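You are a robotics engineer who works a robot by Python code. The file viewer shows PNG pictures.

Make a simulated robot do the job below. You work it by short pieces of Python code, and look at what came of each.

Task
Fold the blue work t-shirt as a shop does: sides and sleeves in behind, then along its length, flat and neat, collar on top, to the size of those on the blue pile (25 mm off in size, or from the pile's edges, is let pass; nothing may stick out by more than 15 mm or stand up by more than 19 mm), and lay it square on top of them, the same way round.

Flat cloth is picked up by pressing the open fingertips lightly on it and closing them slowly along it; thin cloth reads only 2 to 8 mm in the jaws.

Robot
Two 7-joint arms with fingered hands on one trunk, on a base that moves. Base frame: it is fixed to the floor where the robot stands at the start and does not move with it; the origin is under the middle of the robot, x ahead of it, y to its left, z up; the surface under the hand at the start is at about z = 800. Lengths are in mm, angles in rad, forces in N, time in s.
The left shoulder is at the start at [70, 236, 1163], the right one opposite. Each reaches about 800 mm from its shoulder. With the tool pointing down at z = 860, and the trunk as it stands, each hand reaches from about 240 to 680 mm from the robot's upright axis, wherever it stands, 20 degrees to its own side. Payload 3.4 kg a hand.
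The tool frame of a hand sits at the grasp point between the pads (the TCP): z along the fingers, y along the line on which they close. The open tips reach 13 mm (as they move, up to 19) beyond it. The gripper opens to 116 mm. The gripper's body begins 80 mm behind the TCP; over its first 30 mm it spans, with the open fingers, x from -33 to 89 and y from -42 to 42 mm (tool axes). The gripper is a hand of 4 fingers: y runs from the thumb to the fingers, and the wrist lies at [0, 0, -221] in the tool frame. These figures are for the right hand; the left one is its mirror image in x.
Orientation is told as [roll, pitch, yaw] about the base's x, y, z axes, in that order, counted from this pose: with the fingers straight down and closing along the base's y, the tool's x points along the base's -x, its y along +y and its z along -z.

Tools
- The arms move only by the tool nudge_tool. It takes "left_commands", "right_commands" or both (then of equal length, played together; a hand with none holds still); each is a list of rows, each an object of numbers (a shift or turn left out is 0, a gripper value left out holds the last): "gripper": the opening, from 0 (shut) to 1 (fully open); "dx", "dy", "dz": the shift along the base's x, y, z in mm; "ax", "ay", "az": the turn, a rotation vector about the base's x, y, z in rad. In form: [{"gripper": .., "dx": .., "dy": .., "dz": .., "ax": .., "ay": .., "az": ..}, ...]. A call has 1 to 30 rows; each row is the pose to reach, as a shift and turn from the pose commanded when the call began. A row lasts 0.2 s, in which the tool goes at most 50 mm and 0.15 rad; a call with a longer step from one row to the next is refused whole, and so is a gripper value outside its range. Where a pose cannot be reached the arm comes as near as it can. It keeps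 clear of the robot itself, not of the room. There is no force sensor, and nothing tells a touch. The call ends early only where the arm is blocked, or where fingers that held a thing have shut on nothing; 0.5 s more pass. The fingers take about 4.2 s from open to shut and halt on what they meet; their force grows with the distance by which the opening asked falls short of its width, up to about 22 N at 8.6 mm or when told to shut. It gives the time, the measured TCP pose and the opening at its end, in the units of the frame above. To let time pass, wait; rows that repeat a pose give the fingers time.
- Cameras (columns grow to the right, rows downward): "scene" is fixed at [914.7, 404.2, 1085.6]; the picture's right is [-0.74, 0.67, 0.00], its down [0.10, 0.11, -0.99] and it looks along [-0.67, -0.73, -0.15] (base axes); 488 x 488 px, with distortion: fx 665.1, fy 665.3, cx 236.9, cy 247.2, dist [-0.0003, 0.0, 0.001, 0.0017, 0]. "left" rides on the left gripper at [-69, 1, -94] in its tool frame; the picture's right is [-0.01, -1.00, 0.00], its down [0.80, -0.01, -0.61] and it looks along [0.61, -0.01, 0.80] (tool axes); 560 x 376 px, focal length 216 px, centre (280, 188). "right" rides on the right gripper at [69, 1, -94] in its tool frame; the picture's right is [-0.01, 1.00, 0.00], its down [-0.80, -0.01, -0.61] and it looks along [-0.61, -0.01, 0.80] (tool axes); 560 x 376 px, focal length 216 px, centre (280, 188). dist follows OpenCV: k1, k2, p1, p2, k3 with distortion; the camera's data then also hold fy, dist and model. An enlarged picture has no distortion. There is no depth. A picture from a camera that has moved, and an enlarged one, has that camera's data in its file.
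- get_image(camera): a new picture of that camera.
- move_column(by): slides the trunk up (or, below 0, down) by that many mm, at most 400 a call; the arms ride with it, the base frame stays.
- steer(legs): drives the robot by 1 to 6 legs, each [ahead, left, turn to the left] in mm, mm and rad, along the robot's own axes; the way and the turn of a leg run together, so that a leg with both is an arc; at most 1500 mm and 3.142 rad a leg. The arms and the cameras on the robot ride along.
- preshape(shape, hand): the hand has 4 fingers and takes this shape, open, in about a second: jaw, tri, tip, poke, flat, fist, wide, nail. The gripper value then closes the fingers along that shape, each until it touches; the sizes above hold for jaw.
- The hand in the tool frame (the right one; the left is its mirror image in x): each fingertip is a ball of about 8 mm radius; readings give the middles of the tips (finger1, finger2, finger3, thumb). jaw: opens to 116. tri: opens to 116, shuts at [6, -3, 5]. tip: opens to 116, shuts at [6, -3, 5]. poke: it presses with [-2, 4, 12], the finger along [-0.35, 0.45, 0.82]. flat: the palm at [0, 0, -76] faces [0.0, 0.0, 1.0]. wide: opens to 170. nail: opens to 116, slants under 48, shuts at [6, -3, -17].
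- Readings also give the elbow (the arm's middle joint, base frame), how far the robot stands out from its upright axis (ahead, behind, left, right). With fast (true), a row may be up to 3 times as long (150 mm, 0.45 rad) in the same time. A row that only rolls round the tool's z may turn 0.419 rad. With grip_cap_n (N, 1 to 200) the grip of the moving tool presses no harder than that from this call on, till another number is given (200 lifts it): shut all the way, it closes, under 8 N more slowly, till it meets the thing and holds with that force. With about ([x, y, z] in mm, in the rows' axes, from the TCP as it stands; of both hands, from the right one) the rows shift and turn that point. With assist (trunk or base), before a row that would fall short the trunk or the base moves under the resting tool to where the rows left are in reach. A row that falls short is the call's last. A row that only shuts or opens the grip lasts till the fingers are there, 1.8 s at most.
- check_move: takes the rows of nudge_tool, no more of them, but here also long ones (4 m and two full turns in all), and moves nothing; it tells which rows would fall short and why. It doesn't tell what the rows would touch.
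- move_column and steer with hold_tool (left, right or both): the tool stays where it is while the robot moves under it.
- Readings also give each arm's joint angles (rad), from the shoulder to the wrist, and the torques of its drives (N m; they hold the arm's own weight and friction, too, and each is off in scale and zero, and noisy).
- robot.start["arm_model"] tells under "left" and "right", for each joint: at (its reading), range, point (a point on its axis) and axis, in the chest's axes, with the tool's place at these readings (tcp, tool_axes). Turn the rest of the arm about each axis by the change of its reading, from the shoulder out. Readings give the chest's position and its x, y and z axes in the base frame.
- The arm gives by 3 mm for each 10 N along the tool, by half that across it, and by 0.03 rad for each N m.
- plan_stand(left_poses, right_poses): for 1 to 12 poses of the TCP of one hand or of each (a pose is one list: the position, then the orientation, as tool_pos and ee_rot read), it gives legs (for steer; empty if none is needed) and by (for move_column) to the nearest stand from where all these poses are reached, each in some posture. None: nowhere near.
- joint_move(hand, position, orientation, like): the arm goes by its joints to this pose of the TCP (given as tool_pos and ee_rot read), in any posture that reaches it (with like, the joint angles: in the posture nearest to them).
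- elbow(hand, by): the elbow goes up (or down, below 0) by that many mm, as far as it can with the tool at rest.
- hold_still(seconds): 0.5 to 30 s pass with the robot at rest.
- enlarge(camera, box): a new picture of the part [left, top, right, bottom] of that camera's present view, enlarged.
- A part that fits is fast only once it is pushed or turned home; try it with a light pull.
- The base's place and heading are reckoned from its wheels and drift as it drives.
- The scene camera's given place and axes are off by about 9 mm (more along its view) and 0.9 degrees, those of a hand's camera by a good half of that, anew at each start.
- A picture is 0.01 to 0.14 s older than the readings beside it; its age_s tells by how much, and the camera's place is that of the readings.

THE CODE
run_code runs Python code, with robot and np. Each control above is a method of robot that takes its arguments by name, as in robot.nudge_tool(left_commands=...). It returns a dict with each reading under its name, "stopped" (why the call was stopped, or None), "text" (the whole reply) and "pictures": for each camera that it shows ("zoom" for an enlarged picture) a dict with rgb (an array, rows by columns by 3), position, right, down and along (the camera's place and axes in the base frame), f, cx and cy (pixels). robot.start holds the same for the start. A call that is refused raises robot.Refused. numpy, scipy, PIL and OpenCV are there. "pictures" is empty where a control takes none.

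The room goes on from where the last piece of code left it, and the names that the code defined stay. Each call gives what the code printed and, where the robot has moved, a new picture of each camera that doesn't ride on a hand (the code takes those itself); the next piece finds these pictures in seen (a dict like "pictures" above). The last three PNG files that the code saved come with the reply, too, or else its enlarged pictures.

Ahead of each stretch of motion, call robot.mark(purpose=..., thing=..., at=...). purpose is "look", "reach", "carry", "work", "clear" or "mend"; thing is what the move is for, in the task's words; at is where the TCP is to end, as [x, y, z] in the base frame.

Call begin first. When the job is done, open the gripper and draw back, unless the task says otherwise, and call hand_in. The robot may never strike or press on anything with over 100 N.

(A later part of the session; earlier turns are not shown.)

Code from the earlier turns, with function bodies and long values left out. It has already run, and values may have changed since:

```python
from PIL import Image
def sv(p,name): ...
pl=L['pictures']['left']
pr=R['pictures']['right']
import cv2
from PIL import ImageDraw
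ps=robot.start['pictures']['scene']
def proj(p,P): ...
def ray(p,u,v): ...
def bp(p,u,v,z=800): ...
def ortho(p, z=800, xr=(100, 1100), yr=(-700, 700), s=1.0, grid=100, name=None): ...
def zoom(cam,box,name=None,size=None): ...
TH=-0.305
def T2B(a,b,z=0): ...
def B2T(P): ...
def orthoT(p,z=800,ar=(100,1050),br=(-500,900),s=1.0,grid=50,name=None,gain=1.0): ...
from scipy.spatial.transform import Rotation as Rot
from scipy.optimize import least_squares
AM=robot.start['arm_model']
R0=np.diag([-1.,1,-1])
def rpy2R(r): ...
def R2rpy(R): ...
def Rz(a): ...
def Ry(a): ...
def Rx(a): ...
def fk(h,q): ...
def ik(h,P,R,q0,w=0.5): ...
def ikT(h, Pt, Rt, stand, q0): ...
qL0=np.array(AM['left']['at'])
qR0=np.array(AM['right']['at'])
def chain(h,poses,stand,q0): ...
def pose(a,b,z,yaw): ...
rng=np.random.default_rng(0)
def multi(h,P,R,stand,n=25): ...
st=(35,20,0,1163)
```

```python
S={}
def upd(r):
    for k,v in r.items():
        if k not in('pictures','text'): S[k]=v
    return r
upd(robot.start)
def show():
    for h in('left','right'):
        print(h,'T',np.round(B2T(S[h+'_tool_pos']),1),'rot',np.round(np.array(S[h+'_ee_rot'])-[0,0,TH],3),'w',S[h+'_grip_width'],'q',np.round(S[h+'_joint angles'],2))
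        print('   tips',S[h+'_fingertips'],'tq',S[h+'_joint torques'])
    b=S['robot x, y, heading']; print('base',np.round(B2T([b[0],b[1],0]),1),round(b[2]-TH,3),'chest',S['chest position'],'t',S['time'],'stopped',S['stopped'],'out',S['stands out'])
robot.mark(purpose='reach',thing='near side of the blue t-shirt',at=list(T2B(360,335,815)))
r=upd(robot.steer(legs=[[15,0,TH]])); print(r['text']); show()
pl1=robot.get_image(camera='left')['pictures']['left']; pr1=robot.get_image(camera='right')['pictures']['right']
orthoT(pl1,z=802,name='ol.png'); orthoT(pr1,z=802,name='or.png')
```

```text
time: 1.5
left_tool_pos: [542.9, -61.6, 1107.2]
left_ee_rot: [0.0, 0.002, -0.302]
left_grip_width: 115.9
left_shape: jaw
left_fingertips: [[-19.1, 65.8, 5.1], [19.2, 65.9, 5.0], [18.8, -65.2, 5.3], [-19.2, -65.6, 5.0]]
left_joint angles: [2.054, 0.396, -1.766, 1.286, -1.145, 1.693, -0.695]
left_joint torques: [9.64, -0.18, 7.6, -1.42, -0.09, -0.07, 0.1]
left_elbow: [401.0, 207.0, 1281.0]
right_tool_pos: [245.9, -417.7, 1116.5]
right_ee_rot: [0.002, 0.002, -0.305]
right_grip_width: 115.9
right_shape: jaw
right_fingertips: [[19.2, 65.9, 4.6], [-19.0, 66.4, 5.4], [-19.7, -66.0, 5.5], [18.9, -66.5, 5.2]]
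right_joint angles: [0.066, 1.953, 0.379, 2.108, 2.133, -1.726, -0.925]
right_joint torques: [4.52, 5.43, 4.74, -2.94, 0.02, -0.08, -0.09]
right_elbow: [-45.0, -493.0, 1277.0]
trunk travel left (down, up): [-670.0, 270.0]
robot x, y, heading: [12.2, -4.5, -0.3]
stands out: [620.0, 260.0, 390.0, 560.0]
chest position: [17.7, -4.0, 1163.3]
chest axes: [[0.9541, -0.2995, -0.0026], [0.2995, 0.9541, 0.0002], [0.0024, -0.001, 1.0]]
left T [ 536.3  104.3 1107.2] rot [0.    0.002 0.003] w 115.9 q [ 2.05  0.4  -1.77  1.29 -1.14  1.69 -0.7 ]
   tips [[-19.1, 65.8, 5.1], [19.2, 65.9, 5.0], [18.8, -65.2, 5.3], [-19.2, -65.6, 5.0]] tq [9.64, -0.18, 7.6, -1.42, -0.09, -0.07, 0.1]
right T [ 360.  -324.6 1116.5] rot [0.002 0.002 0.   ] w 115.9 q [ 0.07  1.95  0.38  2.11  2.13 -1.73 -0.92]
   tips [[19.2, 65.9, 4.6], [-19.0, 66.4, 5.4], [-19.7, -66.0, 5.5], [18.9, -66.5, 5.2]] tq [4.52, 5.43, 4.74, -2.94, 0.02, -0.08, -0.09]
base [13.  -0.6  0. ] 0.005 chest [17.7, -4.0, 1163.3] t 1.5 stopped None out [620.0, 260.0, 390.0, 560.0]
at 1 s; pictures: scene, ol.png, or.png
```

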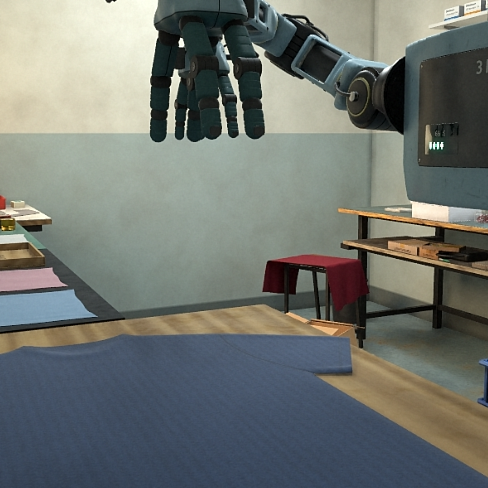

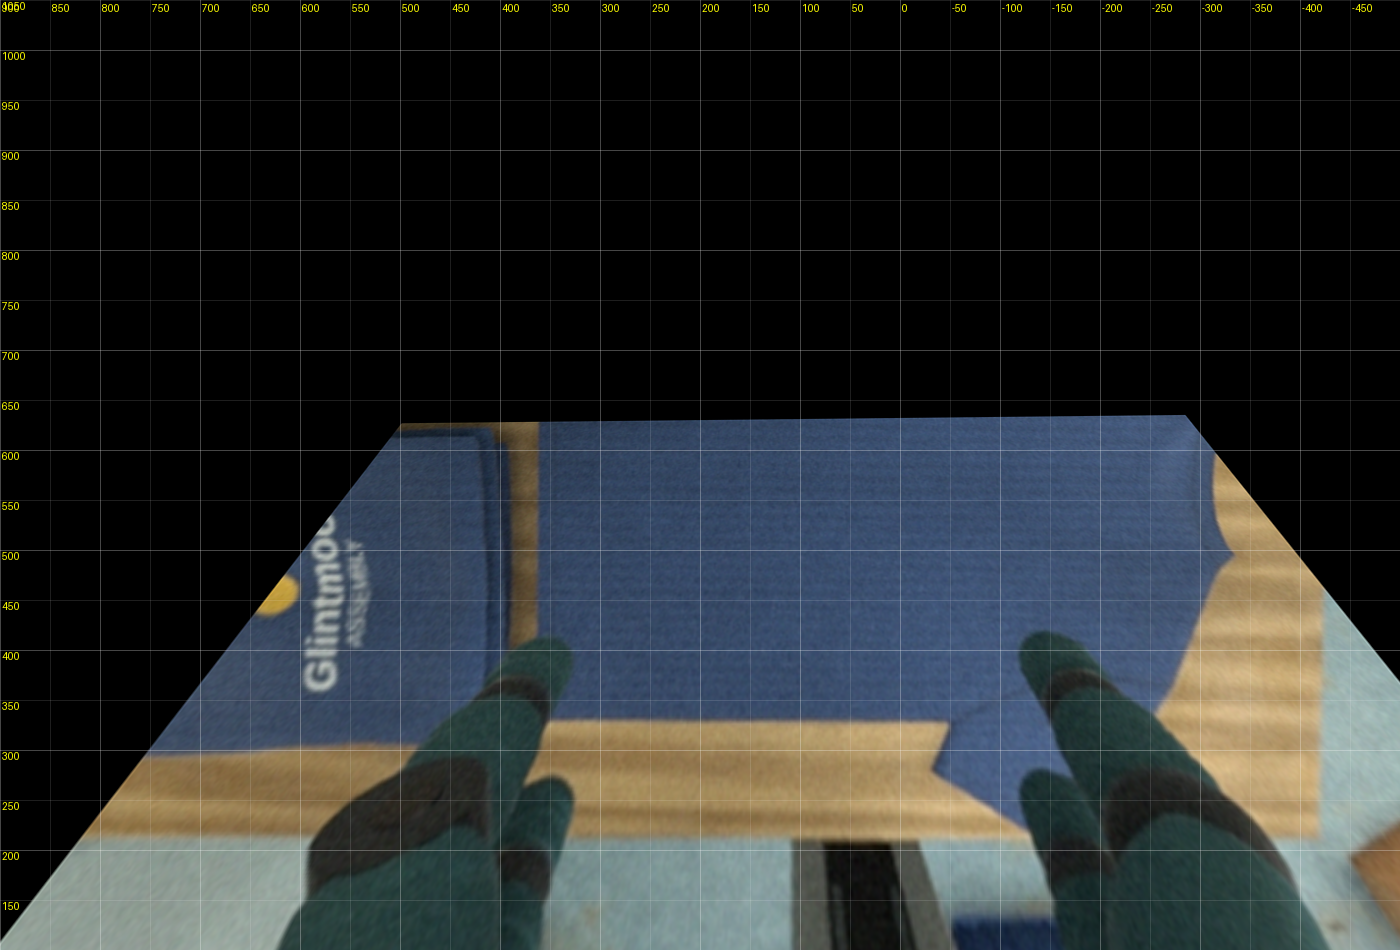

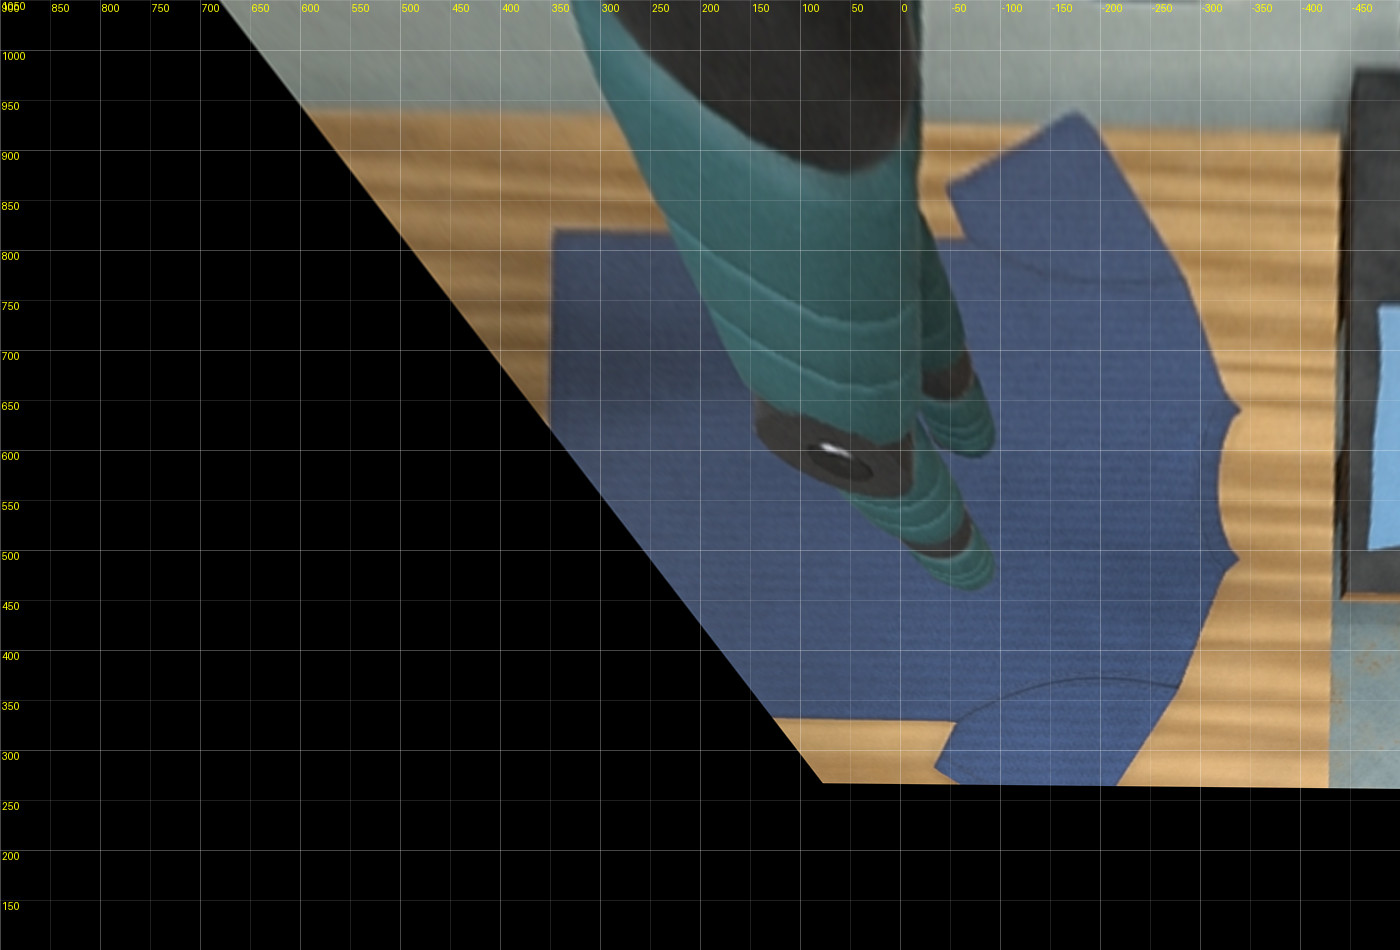

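```python
from scipy.spatial.transform import Slerp
from scipy.interpolate import PchipInterpolator
RT=Rz(TH)
CMD={}
def sync(h,g=None):
    CMD[h]=dict(P=RT.T@np.array(S[h+'_tool_pos']),R=RT.T@rpy2R(S[h+'_ee_rot']),g=(CMD[h]['g'] if g is None else g))
sync('left',1.0); sync('right',1.0)
def ori(yaw=0,ra=0,rb=0):
    # table axes: yaw first, then lean about A (ra) and B (rb)
    return Rot.from_rotvec([ra,rb,0]).as_matrix()@Rz(yaw)@R0
def mkrows(h,seq):
    c=CMD[h]; rows=[]
    for P,R,g in seq:
        d=RT@(np.array(P,float)-c['P']); a=RT@Rot.from_matrix(R@c['R'].T).as_rotvec()
        rows.append(dict(dx=float(d[0]),dy=float(d[1]),dz=float(d[2]),ax=float(a[0]),ay=float(a[1]),az=float(a[2]),gripper=float(np.clip(g,0,1))))
    return rows
def path(h,wps,n,ease=True,ts=None,start=None):
    # wps: list of (P,R,g), None keeps the last
    c=start or CMD[h]; Ps=[c['P']];Rs=[c['R']];gs=[c['g']]
    for P,R,g in wps:
        Ps.append(Ps[-1] if P is None else np.array(P,float)); Rs.append(Rs[-1] if R is None else R); gs.append(gs[-1] if g is None else g)
    if ts is None:
        d=[max(np.linalg.norm(Ps[i+1]-Ps[i])/50,Rot.from_matrix(Rs[i+1]@Rs[i].T).magnitude()/0.15,1e-2) for i in range(len(wps))]
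        ts=np.r_[0,np.cumsum(d)]
    else: ts=np.r_[0,ts]
    ts=ts/ts[-1]
    u=np.arange(1,n+1)/n
    if ease: u=0.5*u+0.5*(3*u**2-2*u**3)
    u=np.clip(u,0,1)
    Pi=PchipInterpolator(ts,np.array(Ps))(u); Ri=Slerp(ts,Rot.from_matrix(np.array(Rs)))(u).as_matrix(); gi=np.interp(u,ts,gs)
    return list(zip(Pi,Ri,gi))
def check(L=None,R=None):
    kw={}
    if L: kw['left_commands']=mkrows('left',L)
    if R: kw['right_commands']=mkrows('right',R)
    r=robot.check_move(**kw); print(r['text']); return r
def go(L=None,R=None,quiet=False,**kw):
    if L: kw['left_commands']=mkrows('left',L)
    if R: kw['right_commands']=mkrows('right',R)
    r=upd(robot.nudge_tool(**kw))
    for h,s in(('left',L),('right',R)):
        if s:
            CMD[h]=dict(P=np.array(s[-1][0],float),R=s[-1][1],g=float(s[-1][2]))
            if r['stopped']: sync(h)
    if r['stopped']: print('STOPPED',r['stopped'])
    if not quiet: show()
    return r
def pic(h,name=None,sc=2):
    p=robot.get_image(camera=h)['pictures'][h]
    if name: Image.fromarray(p['rgb']).resize((int(p['rgb'].shape[1]*sc),int(p['rgb'].shape[0]*sc)),Image.LANCZOS).save(name)
    return p
Lq=path('left',[((450,300,1040),ori(-np.pi/2),0.7)],14)
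check(L=Lq)
st=(13,0,0,1163)
multi('right',(165,-420,910),ori(0.8),st)
```

```text
every row is in reach
left fingertips at the last pose, as now bent (base frame): [[575.0, 114.0, 1036.0], [587.0, 150.0, 1036.0], [461.0, 190.0, 1036.0], [449.0, 153.0, 1036.0]]
at 1 s; pictures: scene
```

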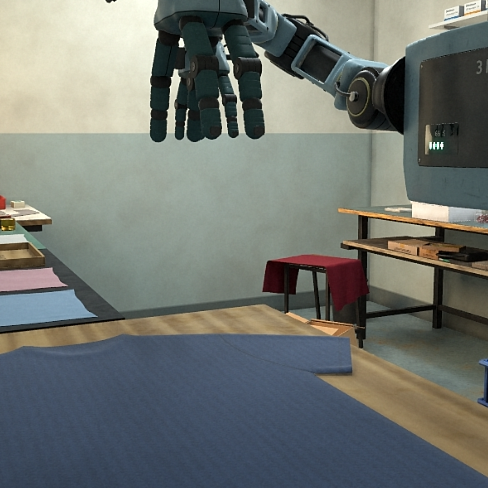

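```python
for q4 in (0.04,0.2,0.4,0.6,1.0,2.0,2.3,2.48,2.51):
    q=qR0.copy(); q[3]=q4; p,R,pts=fk('right',q); print(q4,np.round(np.linalg.norm(pts[5]-pts[1]),1), np.round(np.linalg.norm(pts[5]-p),1))
robot.mark(purpose='reach',thing='near hem corner of the blue t-shirt',at=list(T2B(355,335,815)))
go(L=Lq)
pl2=pic('left','l.png')
orthoT(pl2,z=832,ar=(200,750),br=(250,850),s=1.6,name='ol.png',gain=1.3)
```

```text
0.04 578.0 221.4
0.2 579.8 221.4
0.4 576.9 221.4
0.6 568.2 221.4
1.0 534.0 221.4
2.0 360.8 221.4
2.3 289.3 221.4
2.48 243.3 221.4
2.51 235.4 221.4
left T [ 448.9  300.5 1040.1] rot [ 0.002 -0.005 -1.569] w 82.5 q [ 1.96  1.19 -1.71  1.92 -1.36  1.72 -2.41]
   tips [[-18.2, 48.5, 5.3], [18.1, 49.4, 5.3], [19.1, -48.8, 4.2], [-19.7, -48.2, 4.9]] tq [6.62, -2.26, 8.12, 0.0, 0.01, 0.02, 0.08]
right T [ 359.9 -324.6 1116.5] rot [0.002 0.002 0.   ] w 115.9 q [ 0.06  1.96  0.38  2.11  2.13 -1.72 -0.93]
   tips [[19.2, 65.9, 4.6], [-19.0, 66.4, 5.4], [-19.7, -66.0, 5.5], [18.9, -66.5, 5.2]] tq [4.47, 5.26, 5.06, -2.57, 0.09, -0.02, -0.05]
base [13.  -0.7  0. ] 0.005 chest [17.1, -3.6, 1163.4] t 5.2 stopped None out [500.0, 260.0, 550.0, 560.0]
at 5 s; pictures: scene, l.png, ol.png
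```

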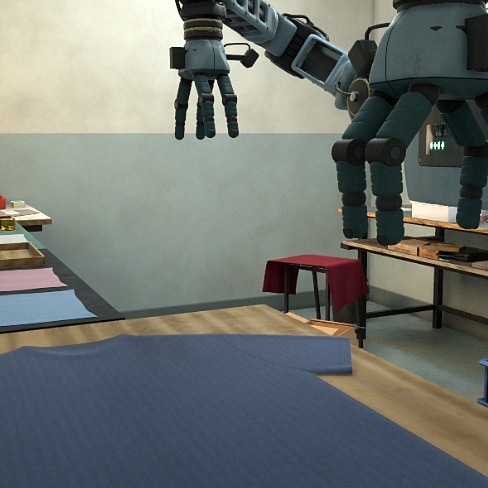

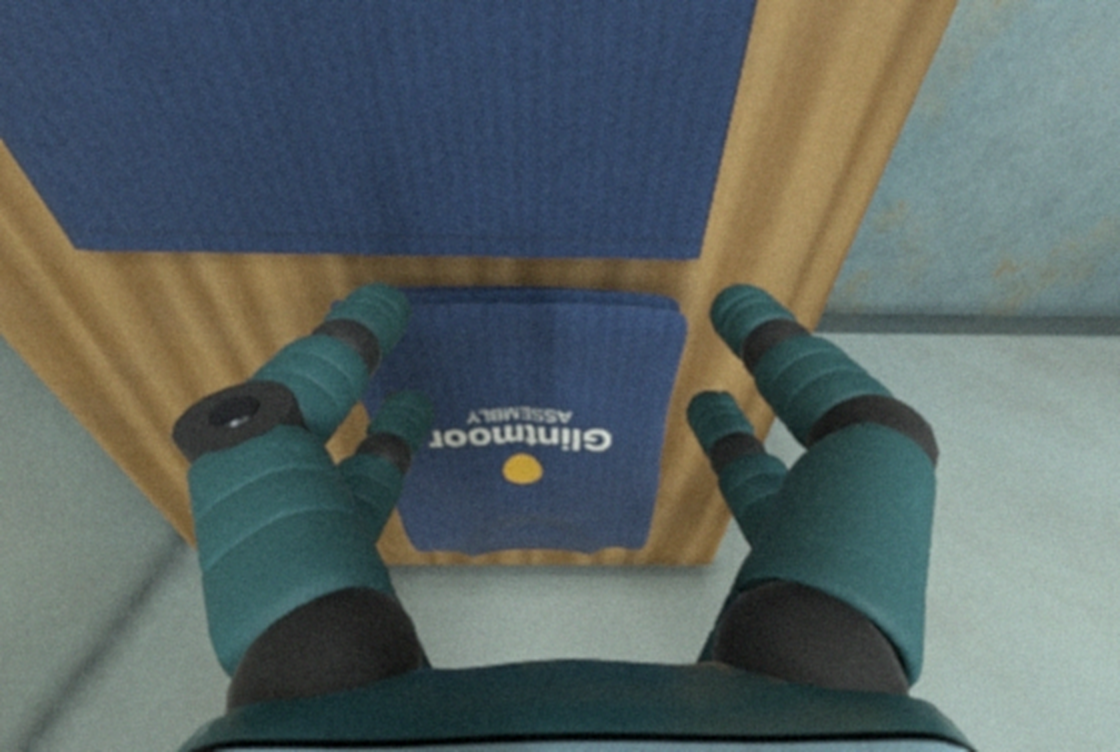

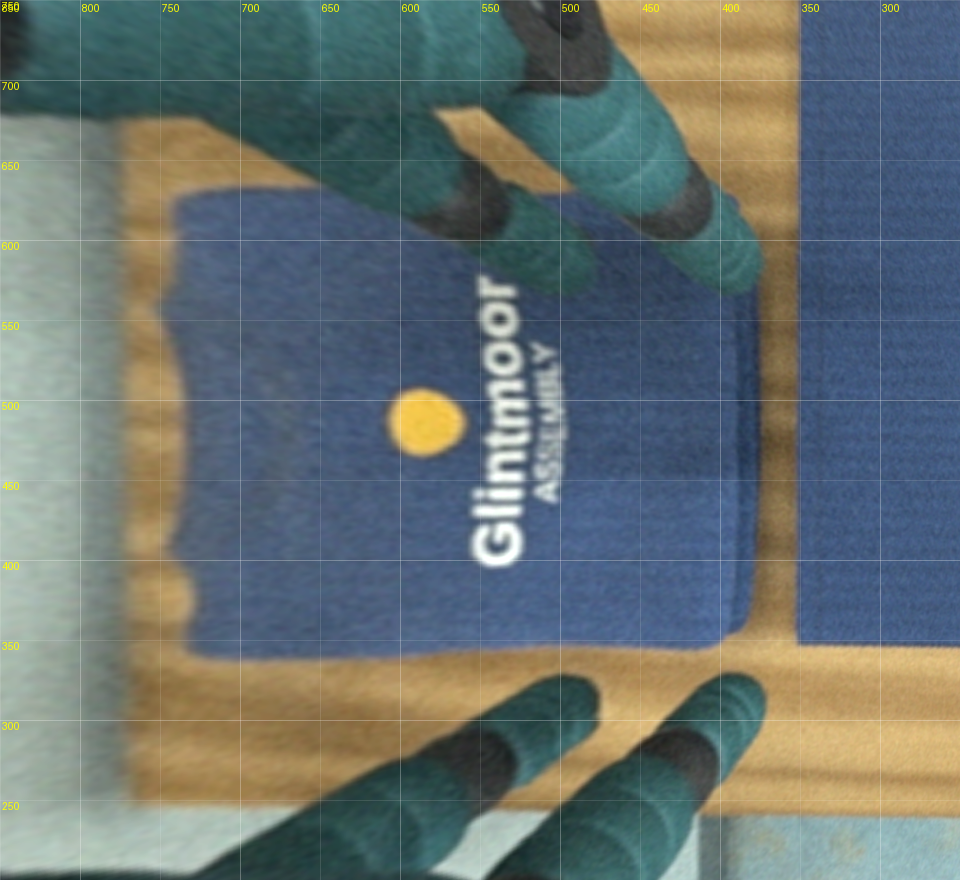

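```python
def crop(p,u,v,r=14,sc=12):
    im=Image.fromarray(p['rgb']).crop((u-r,v-r,u+r,v+r)).resize((2*r*sc,2*r*sc),Image.BICUBIC); return im
def projT(p,Pt): return proj(p,np.asarray(Pt,float)@RT.T)
# blue/wood edge points by searching along normals of model segments
def chroma(p):
    im=p['rgb'].astype(np.float32); return cv2.GaussianBlur(im,(0,0),0.6)
from scipy.ndimage import map_coordinates
def edgepts(p,P0,P1,n=14,rng_=9,kind='blue',m=(0.1,0.9)):
    im=chroma(p); out=[]
    H,W=im.shape[:2]
    for t in np.linspace(m[0],m[1],n):
        P=P0+(P1-P0)*t; uv=projT(p,P); uv2=projT(p,P+(P1-P0)*0.01)
        if not np.all(np.isfinite(uv)): continue
        d=uv2-uv; d/=np.linalg.norm(d); nn=np.array([-d[1],d[0]])
        s=np.arange(-rng_,rng_+.01,.25); q=uv+s[:,None]*nn
        if q.min()<1 or q[:,0].max()>W-2 or q[:,1].max()>H-2: continue
        c=np.stack([map_coordinates(im[...,k],[q[:,1],q[:,0]],order=1) for k in range(3)],1)
        f=c[:,0]-c[:,2]
        g=np.abs(np.gradient(cv2.GaussianBlur(f[:,None],(0,0),2)[:,0])); i=int(np.argmax(g))
        if i<10 or i>len(s)-11: continue
        a,b=c[i-10],c[i+10]
        if a[0]-a[2]<b[0]-b[2]: a,b=b,a
        if not(a[0]-a[2]>25 and a[0]>a[1]): continue
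        if kind=='blue' and not(b[2]-b[1]>12 and b[2]-b[0]>15): continue
        if kind=='table' and not(b[1]>95 and abs(b[2]-b[1])<22 and b[1]>b[0]-3): continue
        mid=(f[i-10]+f[i+10])/2; seg=f[i-10:i+11]-mid; k=np.where(seg[:-1]*seg[1:]<=0)[0]
        if len(k)!=1: continue
        k=k[0]; ss=s[i-10+k]+.25*seg[k]/(seg[k]-seg[k+1]+1e-9)
        out.append(uv+ss*nn)
    return out
# shirt model (symmetric): centre A0, hem B0, angle, half sizes
def shirt(x):
    A0,B0,an,hw,la,sw,sb,tw,tb,shw,shb,cw,cb,z=x
    def P(w,l): return np.array([A0+w*np.cos(an)+l*np.sin(an),B0+w*np.sin(an)-l*np.cos(an),z])
    segs=[(P(-hw,0),P(hw,0))]
    for s in(-1,1):
        pts=[P(s*hw,0),P(s*hw,la),P(s*sw,sb),P(s*tw,tb),P(s*shw,shb),P(s*cw,cb)]
        segs+=list(zip(pts[:-1],pts[1:]))
    return segs
def table(x):
    A0,A1,B0,B1,an,z=x; R=Rz(an)
    c=[R@np.array(v) for v in((A0,B0,z),(A0,B1,z),(A1,B1,z),(A1,B0,z))]
    return [(c[i],c[(i+1)%4]) for i in range(4)]
xs0=np.array([570,360,0,242,413,291,396,368,528,205,637,88,677,803.]); xt0=np.array([212,925,-425,815,0,800.])
views=[('left',pl,0),('right',pr,0),('left',pl1,1),('right',pr1,1),('left',pl2,1),('scene',ps,0)]
def corr(p,c):
    Rc=np.array([p['right'],p['down'],p['along']]).T
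    q=dict(p); q['position']=np.asarray(p['position'])+Rc@c[:3]; R2=Rc@Rot.from_rotvec(c[3:6]).as_matrix()
    q['right'],q['down'],q['along']=R2.T; return q
def shiftcam(p,b):
    R=Rz(b[2]); q=dict(p); q['position']=R@np.asarray(p['position'])+[b[0],b[1],0]
    for k in('right','down','along'): q[k]=R@np.asarray(p[k])
    return q
def unpack(x): return x[:14],x[14:20],dict(left=x[20:26],right=x[26:32],scene=x[32:38]),x[38:41]
def cam(x,v):
    _,_,C,b=unpack(x); q=corr(v[1],C[v[0]])
    return shiftcam(q,b) if v[2]==0 and v[0]!='scene' else q
def bundle(x,views,its=(12,7,5)):
  for it in its:
    obs=[]
    xs,xt,C,b=unpack(x)
    for vi,v in enumerate(views):
        q=cam(x,v)
        for si,(a,b_) in enumerate(shirt(xs)+table(xt)):
            e=edgepts(q,a,b_,n=int(np.clip(np.linalg.norm(a-b_)/20,4,30)),rng_=it,kind='blue' if si<11 else 'table',m=(0.12,0.88) if si<11 else (0.03,0.97))
            if e: obs.append((vi,si,np.array(e)))
    def f(x):
        xs,xt,C,b=unpack(x); sg=shirt(xs)+table(xt); cams=[cam(x,v) for v in views]; res=[]
        for vi,si,e in obs:
            q=cams[vi]; a,b_=sg[si]; o=np.asarray(q['position']); n=np.cross(RT@a-o,RT@b_-o)
            l=np.array([n@q['right'],n@q['down'],n@q['along']]); 
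            res.append(((e[:,0]-q['cx'])*l[0]+(e[:,1]-q['cy'])*l[1]+q['f']*l[2])/np.hypot(l[0],l[1])/0.8)
        for k,sp,sr in(('left',3,.006),('right',3,.006),('scene',6,.01)): res+= [C[k][:3]/sp,C[k][3:]/sr]
        res+=[b/[3,3,.005],[(xs[13]-xt[5]-3)/1.0,(xt[5]-800)/8],(xs-xs0)/50]
        return np.concatenate(res)
    s=least_squares(f,x,loss='soft_l1',x_scale='jac'); x=s.x
    print(len(s.fun),np.median(np.abs(s.fun))*.8)
  return x,obs
xb,obs=bundle(np.r_[xs0,xt0,np.zeros(21)],views)
np.set_printoptions(suppress=True,precision=3,linewidth=160)
for a in unpack(xb): print(a)
```

```text
427 0.12445035508497165
457 0.11518288250129989
464 0.11347645254433883
[581.722 358.207  -0.014 245.86  416.364 295.225 393.876 382.374 533.18  212.604 638.854  90.648 684.188 798.262]
[ 210.064  942.712 -428.523  836.558   -0.015  795.879]
{'left': array([-2.556, -7.342, -0.599, -0.006,  0.007,  0.009]), 'right': array([-0.097,  1.102, -2.577, -0.004, -0.003, -0.005]), 'scene': array([-8.49 ,  1.324,  3.549,  0.004, -0.004,  0.011])}
[ 0.204 -1.339 -0.003]
at 5 s; pictures: none, as the robot has not moved
```

```python
def tool2cam_nom(h,p,pos,rot):
    R=rpy2R(rot); return R,np.array(pos)
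zl=zoom('left',[130,120,430,240]); zr=zoom('right',[130,110,430,230])
def tipsB(h):
    R=rpy2R(S[h+'_ee_rot']); return np.array(S[h+'_tool_pos'])+np.array(S[h+'_fingertips'])@R.T
def drawtips(p,T,r=8,sc=2):
    im=Image.fromarray(p['rgb']).resize((p['rgb'].shape[1]*sc,p['rgb'].shape[0]*sc),Image.BICUBIC); d=ImageDraw.Draw(im)
    for c in T:
        v=c-p['position']; v/=np.linalg.norm(v); e1=np.cross(v,[0,0,1.]); e1/=np.linalg.norm(e1); e2=np.cross(v,e1)
        a=np.linspace(0,2*np.pi,40); uv=(proj(p,c+r*(np.cos(a)[:,None]*e1+np.sin(a)[:,None]*e2))+.5)*sc
        d.line([tuple(x) for x in uv],fill=(255,0,0))
    return im
drawtips(zl,tipsB('left')).save('a.png'); drawtips(zr,tipsB('right')).save('b.png')
print({k:v for k,v in zl.items() if k!='rgb'})
```

```text
{'position': array([ 497.8,   86. , 1135.3]), 'right': array([-0.957,  0.291, -0.001]), 'down': array([0.231, 0.763, 0.604]), 'along': array([ 0.176,  0.577, -0.797]), 'f': 402.5, 'cx': 280.0, 'cy': 202.9, 'age_s': 0.116}
at 5 s; pictures: a.png, b.png
```

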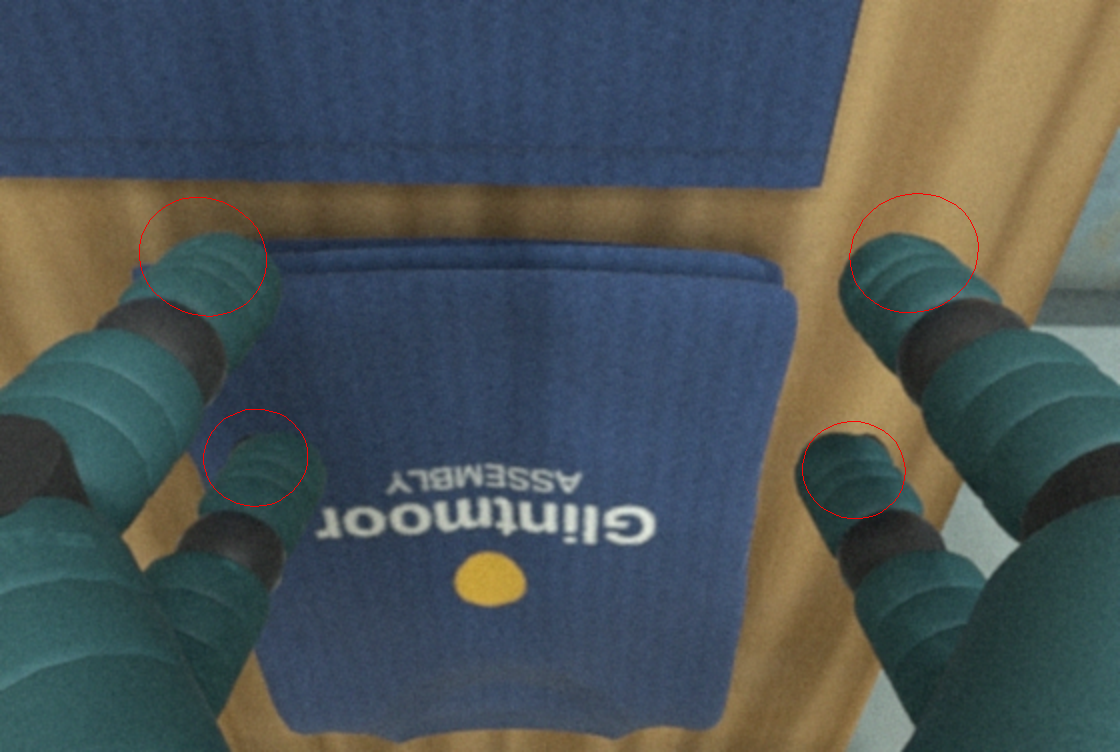

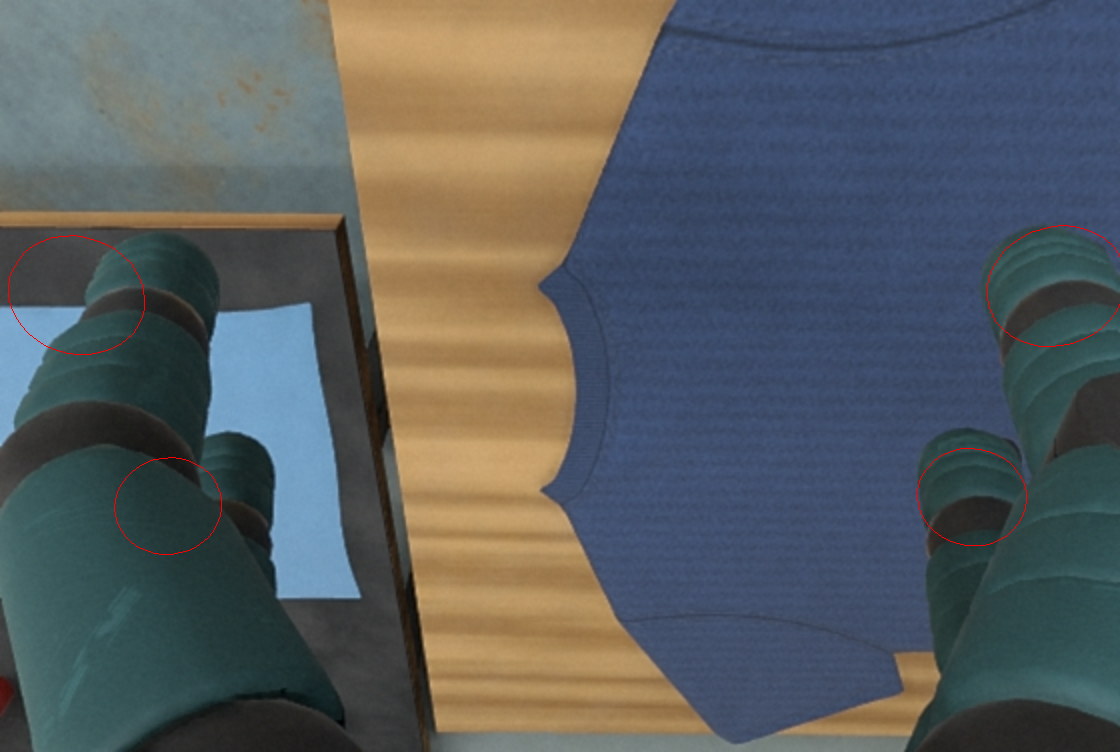

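```python
def match(p,T,uvs):
    pr_=proj(p,T); out=[]
    for uv in uvs:
        uv=np.array(uv)/2-.5; out.append((T[np.argmin(np.linalg.norm(pr_-uv,axis=1))],uv))
    return out
TIP=[('left',zl,match(zl,tipsB('left'),[(218,294),(903,293),(273,481),(846,481)])),('right',zr,match(zr,tipsB('right'),[(152,292),(1050,286),(222,479),(971,477)]))]
def bundle(x,views,its=(7,5)):
  for it in its:
    obs=[]
    xs,xt,C,b=unpack(x)
    for vi,v in enumerate(views):
        q=cam(x,v)
        for si,(a,b_) in enumerate(shirt(xs)+table(xt)):
            e=edgepts(q,a,b_,n=int(np.clip(np.linalg.norm(a-b_)/20,4,30)),rng_=it,kind='blue' if si<11 else 'table',m=(0.12,0.88) if si<11 else (0.03,0.97))
            if e: obs.append((vi,si,np.array(e)))
    def f(x):
        xs,xt,C,b=unpack(x); sg=shirt(xs)+table(xt); cams=[cam(x,v) for v in views]; res=[]
        for vi,si,e in obs:
            q=cams[vi]; a,b_=sg[si]; o=np.asarray(q['position']); n=np.cross(RT@a-o,RT@b_-o)
            l=np.array([n@q['right'],n@q['down'],n@q['along']]); 
            res.append(((e[:,0]-q['cx'])*l[0]+(e[:,1]-q['cy'])*l[1]+q['f']*l[2])/np.hypot(l[0],l[1])/1.2)
        for h,p,ms in TIP:
            q=corr(p,C[h])
            for P,uv in ms: res.append((proj(q,P)-uv)/2.0)
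        for k,sp,sr in(('left',4,.006),('right',4,.006),('scene',6,.01)): res+= [C[k][:3]/sp,C[k][3:]/sr]
        res+=[b/[3,3,.005],[(xs[13]-xt[5]-3)/1.0,(xt[5]-800)/8],(xs-xs0)/50]
        return np.concatenate(res)
    s=least_squares(f,x,loss='soft_l1',x_scale='jac'); x=s.x
    print(len(s.fun),np.median(np.abs(s.fun))*1.2)
  return x,obs
xb,obs=bundle(xb,views)
for a in unpack(xb): print(a)
CC=unpack(xb)[2]
for h,p,ms in TIP: print([np.round(proj(corr(p,CC[h]),P)-uv,1) for P,uv in ms])
def tri(obs):
    A=np.zeros((3,3)); b=np.zeros(3)
    for q,u,v in obs:
        d=ray(q,u,v); M=np.eye(3)-np.outer(d,d); A+=M; b+=M@q['position']
    P=np.linalg.solve(A,b); return RT.T@P,[np.round(proj(q,P)-[u,v],1) for q,u,v in obs]
ims=[orthoT(cam(xb,v),z=835,ar=(300,680),br=(350,800),s=1.5,gain=1.3) for v in (views[0],views[2],('left',zl,1),views[1])]
W,H=ims[0].size; m=Image.new('RGB',(2*W,2*H))
for i,im in enumerate(ims): m.paste(im,((i%2)*W,(i//2)*H))
m.save('a.png')
```

```text
471 0.13688874715348484
484 0.12886112265893784
[582.179 359.35   -0.014 248.445 419.748 298.265 397.111 386.034 538.09  214.594 644.647  92.639 689.865 799.886]
[ 206.347  947.336 -434.422  843.715   -0.016  797.133]
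{'left': array([-1.466, -4.628, -4.671, -0.006,  0.006,  0.01 ]), 'right': array([-4.271,  2.052, -9.392, -0.004, -0.004, -0.004]), 'scene': array([-5.98 , -0.219,  1.073,  0.006, -0.005,  0.011])}
[-0.088 -0.036 -0.003]
[array([ 2.1, -0.1]), array([-0.8, -4.1]), array([-1., -0.]), array([0.3, 3. ])]
[array([-0.8, -1.5]), array([-0.3, -1. ]), array([0.7, 3.2]), array([0.4, 1.6])]
at 5 s; pictures: a.png
```

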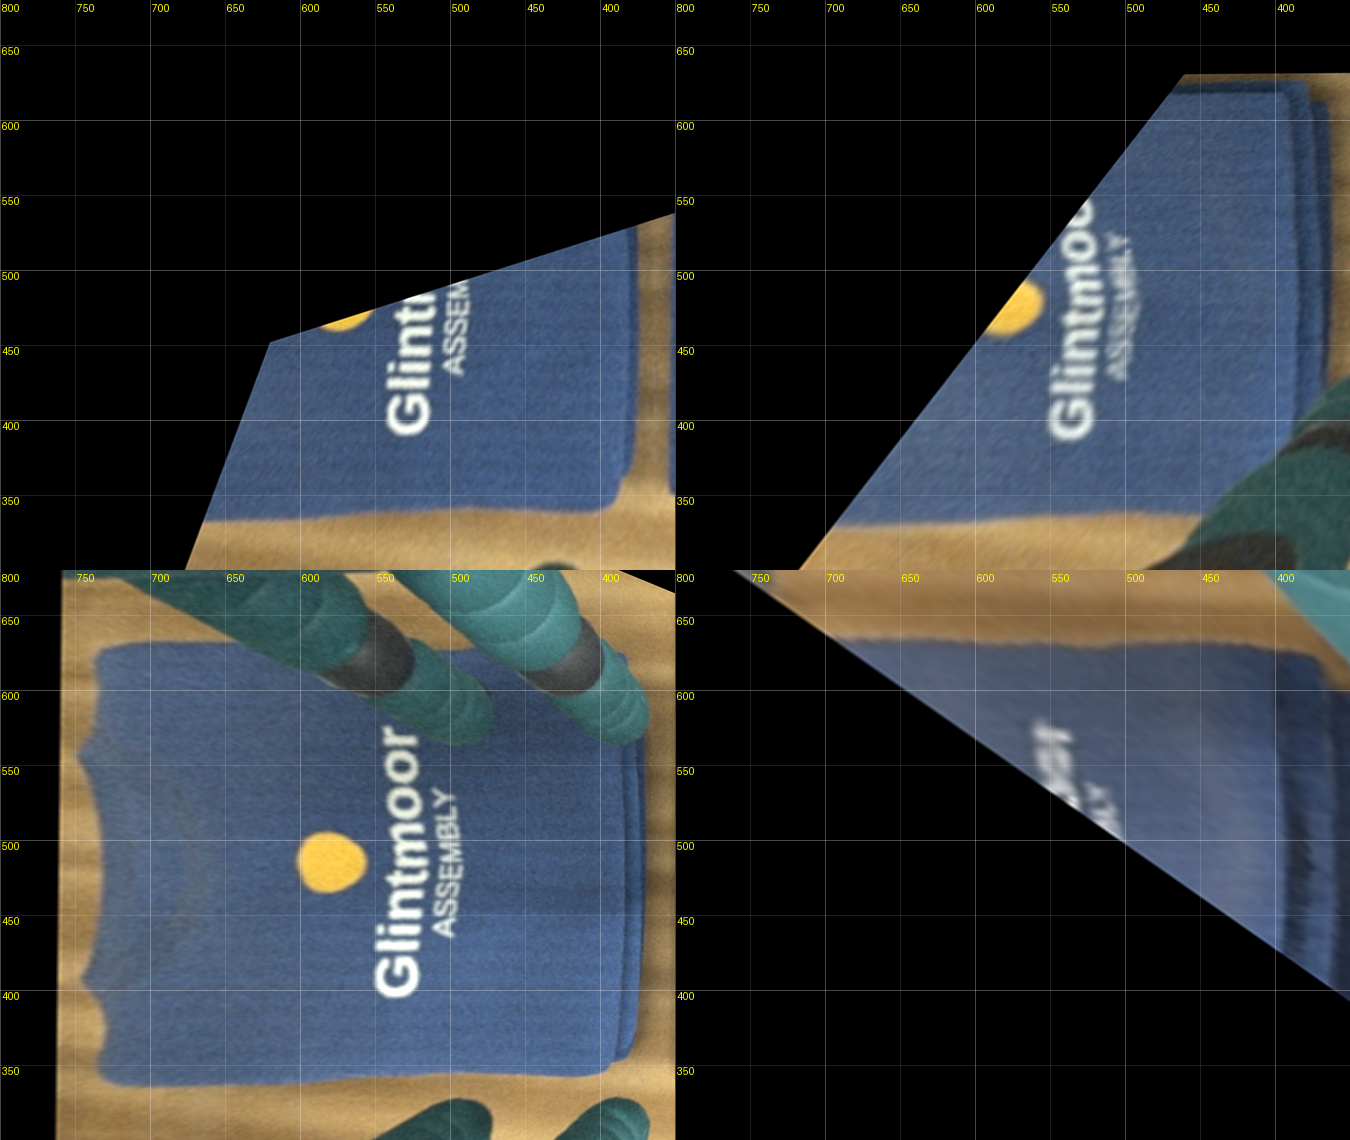

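```python
st=(13,0,0,1228)
multi('right',(180,-465,890),ori(0.7),st,n=16)
q=np.array([1.0,1.9,-2.0,2.4,-1.8,1.2,0.5])
for P,R in [((180,-465,890),ori(0.7)),((290,-380,900),ori(1.0)),((320,-250,890),ori(1.3)),((270,-160,840),ori(np.pi/2)),((250,-160,812),ori(np.pi/2)),((340,-160,880),ori(np.pi/2)),((434,-160,960),ori(np.pi/2)),((600,-160,825),ori(np.pi/2))]:
    q,e=ikT('right',P,R,st,q); print(P,round(e,1),q,np.round(fk('right',q)[2][3]+[13,0,1228]))
```

```text
[ 0.63 -0.3   1.54  2.36 -0.71 -1.98  2.16] [ 241. -182. 1011.]
[ 1.46 -0.13  1.98  2.36  1.96  1.36 -1.42] [ 352. -225. 1187.]
[ 2.19  0.31  2.19  2.36 -1.5  -0.6   1.51] [ 296. -339. 1364.]
[ 0.67  2.26 -1.56  2.36 -1.68  0.68  1.02] [ -14. -464. 1349.]
[ 0.44  2.27 -1.42  2.36 -1.62  0.55  1.04] [  18. -462. 1371.]
[ 1.12  2.3  -1.82  2.36  1.36 -0.95 -2.18] [ -68. -458. 1292.]
[ 1.27  2.33 -1.89  2.36 -1.82  1.05  0.94] [ -83. -452. 1269.]
[ 1.27  2.33 -1.9   2.36 -1.82  1.05  0.93] [ -83. -452. 1269.]
[ 1.33  2.34 -1.93  2.36 -1.84  1.09  0.92] [ -89. -450. 1259.]
[ 0.05  2.34 -1.22  2.36 -1.47  0.3   1.03] [  82. -450. 1400.]
[ 1.36  2.35 -1.94  2.36 -1.85  1.11  0.92] [ -92. -448. 1254.]
[-0.34  2.48 -1.05  2.36 -0.01  0.05 -0.29] [ 160. -423. 1413.]
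[-0.36  2.49 -1.05  2.36  0.27  0.05 -0.56] [ 164. -421. 1413.]
[-0.46  2.54 -1.01  2.36 -2.01 -0.11  1.76] [ 187. -411. 1411.]
(180, -465, 890) 0.0 [ 1.198  2.311 -1.857  2.358 -1.804  1.001  0.949] [ -76. -455. 1281.]
(290, -380, 900) 0.0 [ 1.282  1.837 -1.741  2.361 -1.845  1.207  1.139] [  36. -506. 1237.]
(320, -250, 890) 0.0 [ 1.275  1.351 -1.742  2.396 -1.959  1.314  1.372] [ 162. -496. 1199.]
(270, -160, 840) 0.0 [ 1.123  0.992 -1.851  2.406 -2.234  1.343  1.529] [ 233. -449. 1147.]
(250, -160, 812) 0.0 [ 1.049  0.973 -1.911  2.384 -2.358  1.304  1.575] [ 228. -446. 1133.]
(340, -160, 880) 0.0 [ 1.242  0.96  -1.707  2.269 -1.979  1.389  1.36 ] [ 250. -443. 1167.]
(434, -160, 960) 0.0 [ 1.408  0.852 -1.541  1.992 -1.704  1.531  1.141] [ 279. -422. 1197.]
(600, -160, 825) 0.0 [ 1.234  0.283 -1.582  0.802 -1.733  1.274  0.545] [ 336. -284. 1140.]
at 5 s; pictures: none, as the robot has not moved
```

```python
def poseB(P,R): return [float(v) for v in RT@np.array(P,float)],[float(v) for v in R2rpy(RT@R)]
def jsim(h,q1,n=8):
    q0=np.array(S[h+'_joint angles']); Rc=np.array(S['chest axes']); c=np.array(S['chest position'])
    for t in np.linspace(0,1,n):
        p,R,pts=fk(h,q0+(q1-q0)*t); print(np.round(RT.T@(Rc.T@p+c)),np.round(RT.T@(Rc.T@pts[3]+c)),np.round(R[:,2],2))
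robot.mark(purpose='reach',thing='near sleeve of the blue t-shirt',at=list(T2B(255,-160,815)))
upd(robot.move_column(by=65,hold_tool='both')); show(); sync('left'); sync('right')
qw,e=ikT('right',(185,-465,890),ori(0.7),(13,0,0,S['chest position'][2]),np.array([0.9,2.27,-1.7,2.36,-1.75,0.85,1.0])); print(qw,e)
jsim('right',qw)
```

```text
left T [ 449.1  300.  1039.7] rot [ 0.    -0.005 -1.569] w 82.5 q [ 1.88  1.21 -1.81  1.96 -1.45  1.57 -2.4 ]
   tips [[-18.2, 48.5, 5.3], [18.1, 49.4, 5.3], [19.1, -48.8, 4.2], [-19.7, -48.2, 4.9]] tq [6.87, -1.62, 8.05, -0.33, -0.03, -0.12, 0.06]
right T [ 360.  -324.5 1115.9] rot [0.    0.002 0.   ] w 115.9 q [ 0.06  1.82  0.24  2.23  1.96 -1.65 -0.88]
   tips [[19.2, 65.9, 4.6], [-19.0, 66.4, 5.4], [-19.7, -66.0, 5.5], [18.9, -66.5, 5.2]] tq [4.29, 5.76, 5.42, -2.19, 0.14, -0.13, -0.1]
base [13.  -0.7  0. ] 0.005 chest [17.1, -3.7, 1228.3] t 6.7 stopped None out [500.0, 260.0, 550.0, 570.0]
[ 0.917  2.255 -1.69   2.351 -1.735  0.839  1.003] 5.246297967557926e-05
[ 357. -324. 1117.] [ 108. -496. 1305.] [ 0. -0. -1.]
[ 455. -390. 1110.] [  98. -494. 1316.] [ 0.43 -0.24 -0.87]
[ 519. -429. 1140.] [  83. -491. 1325.] [ 0.75 -0.32 -0.58]
[ 540. -421. 1158.] [  65. -488. 1331.] [ 0.92 -0.16 -0.35]
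[ 514. -389. 1123.] [  42. -484. 1334.] [ 0.92  0.11 -0.37]
[ 438. -375. 1040.] [  17. -479. 1333.] [ 0.74  0.29 -0.6 ]
[ 321. -401.  948.] [  -9. -472. 1328.] [ 0.4   0.25 -0.88]
[ 187. -462.  890.] [ -37. -463. 1318.] [-0.  0. -1.]
at 7 s; pictures: scene
```

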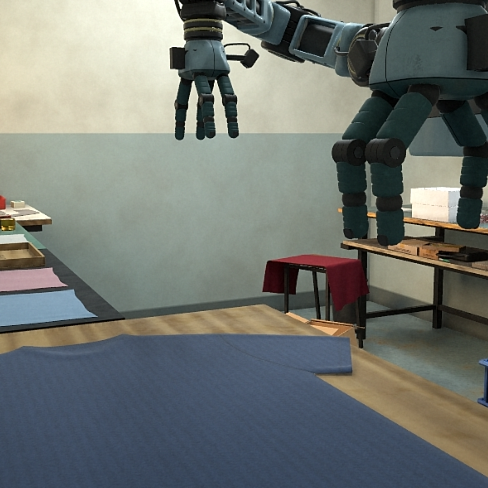

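```python
def jm(h,P,R,q):
    p,o=poseB(P,R); r=upd(robot.joint_move(hand=h,position=p,orientation=o,like=[float(v) for v in q]))
    CMD[h].update(P=np.array(P,float),R=R)
    if r['stopped']: sync(h)
    show(); return r
robot.mark(purpose='look',thing='room for the base under the table',at=list(T2B(185,-465,890)))
jm('right',(185,-465,890),ori(0.7),qw)
pr2=pic('right','r.png')
```

```text
left T [ 449.3  300.  1040.4] rot [ 0.    -0.005 -1.569] w 82.5 q [ 1.88  1.21 -1.82  1.96 -1.45  1.57 -2.4 ]
   tips [[-18.2, 48.5, 5.3], [18.1, 49.4, 5.3], [19.1, -48.8, 4.2], [-19.7, -48.2, 4.9]] tq [6.54, -1.85, 8.12, -0.22, -0.04, -0.06, 0.12]
right T [ 185.4 -465.2  889.9] rot [0.    0.004 0.699] w 115.9 q [ 0.86  2.26 -1.66  2.35 -1.72  0.8   1.  ]
   tips [[19.2, 65.9, 4.6], [-19.0, 66.4, 5.4], [-19.7, -66.0, 5.5], [18.9, -66.5, 5.2]] tq [-1.01, 5.06, 3.83, 0.18, 0.09, -0.09, -0.07]
base [13.  -0.7  0. ] 0.005 chest [16.3, -3.7, 1228.7] t 11.2 stopped None out [500.0, 260.0, 550.0, 540.0]
at 11 s; pictures: scene, r.png
```

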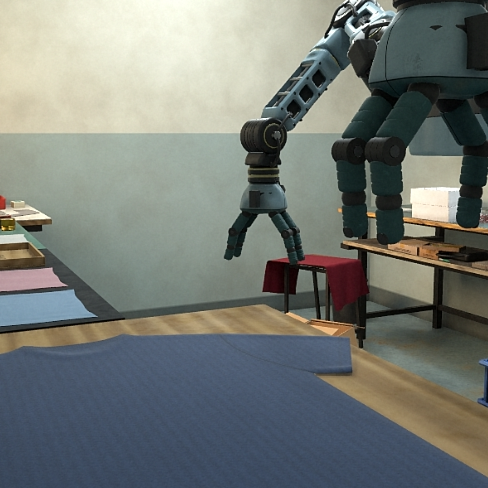

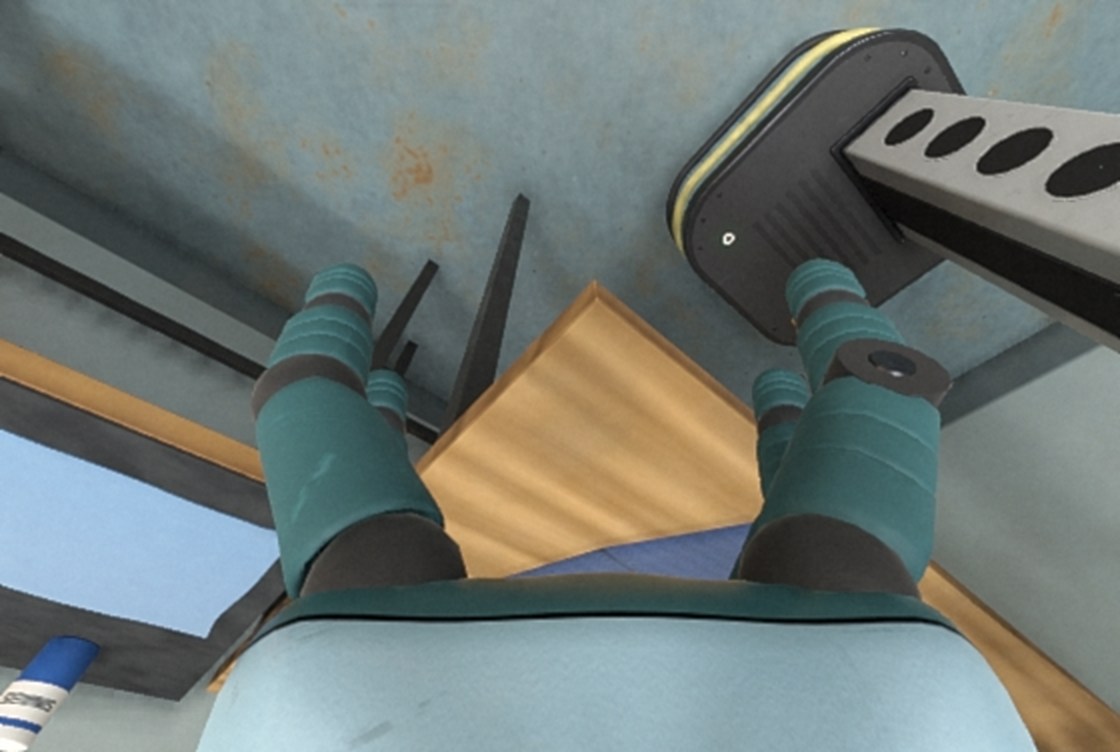

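```python
q=corr(pr2,CC['right'])
for n,(u,v) in dict(leg1=(522,197),leg2=(432,263),leg3=(411,343),wall1=(0,150),wall2=(285,337),wall3=(440,400)).items(): print(n,B2T(bp(q,u/2,v/2,0)))
print('table corner',B2T(bp(q,597/2,290/2,798)))
orthoT(q,z=0,ar=(-400,1100),br=(-900,900),s=0.6,grid=100,name='a.png',gain=1.4)
orthoT(q,z=200,ar=(-400,700),br=(-600,600),s=0.8,grid=100,name='b.png',gain=1.4)
```

```text
leg1 [ 393.25  -415.264    0.   ]
leg2 [ 655.374 -492.195    0.   ]
leg3 [ 896.858 -421.879    0.   ]
wall1 [ 1012.056 -1308.971     0.   ]
wall2 [1099.34  -695.759    0.   ]
wall3 [1027.163 -256.067    0.   ]
table corner [ 195.247 -441.206  798.   ]
at 11 s; pictures: a.png, b.png
```

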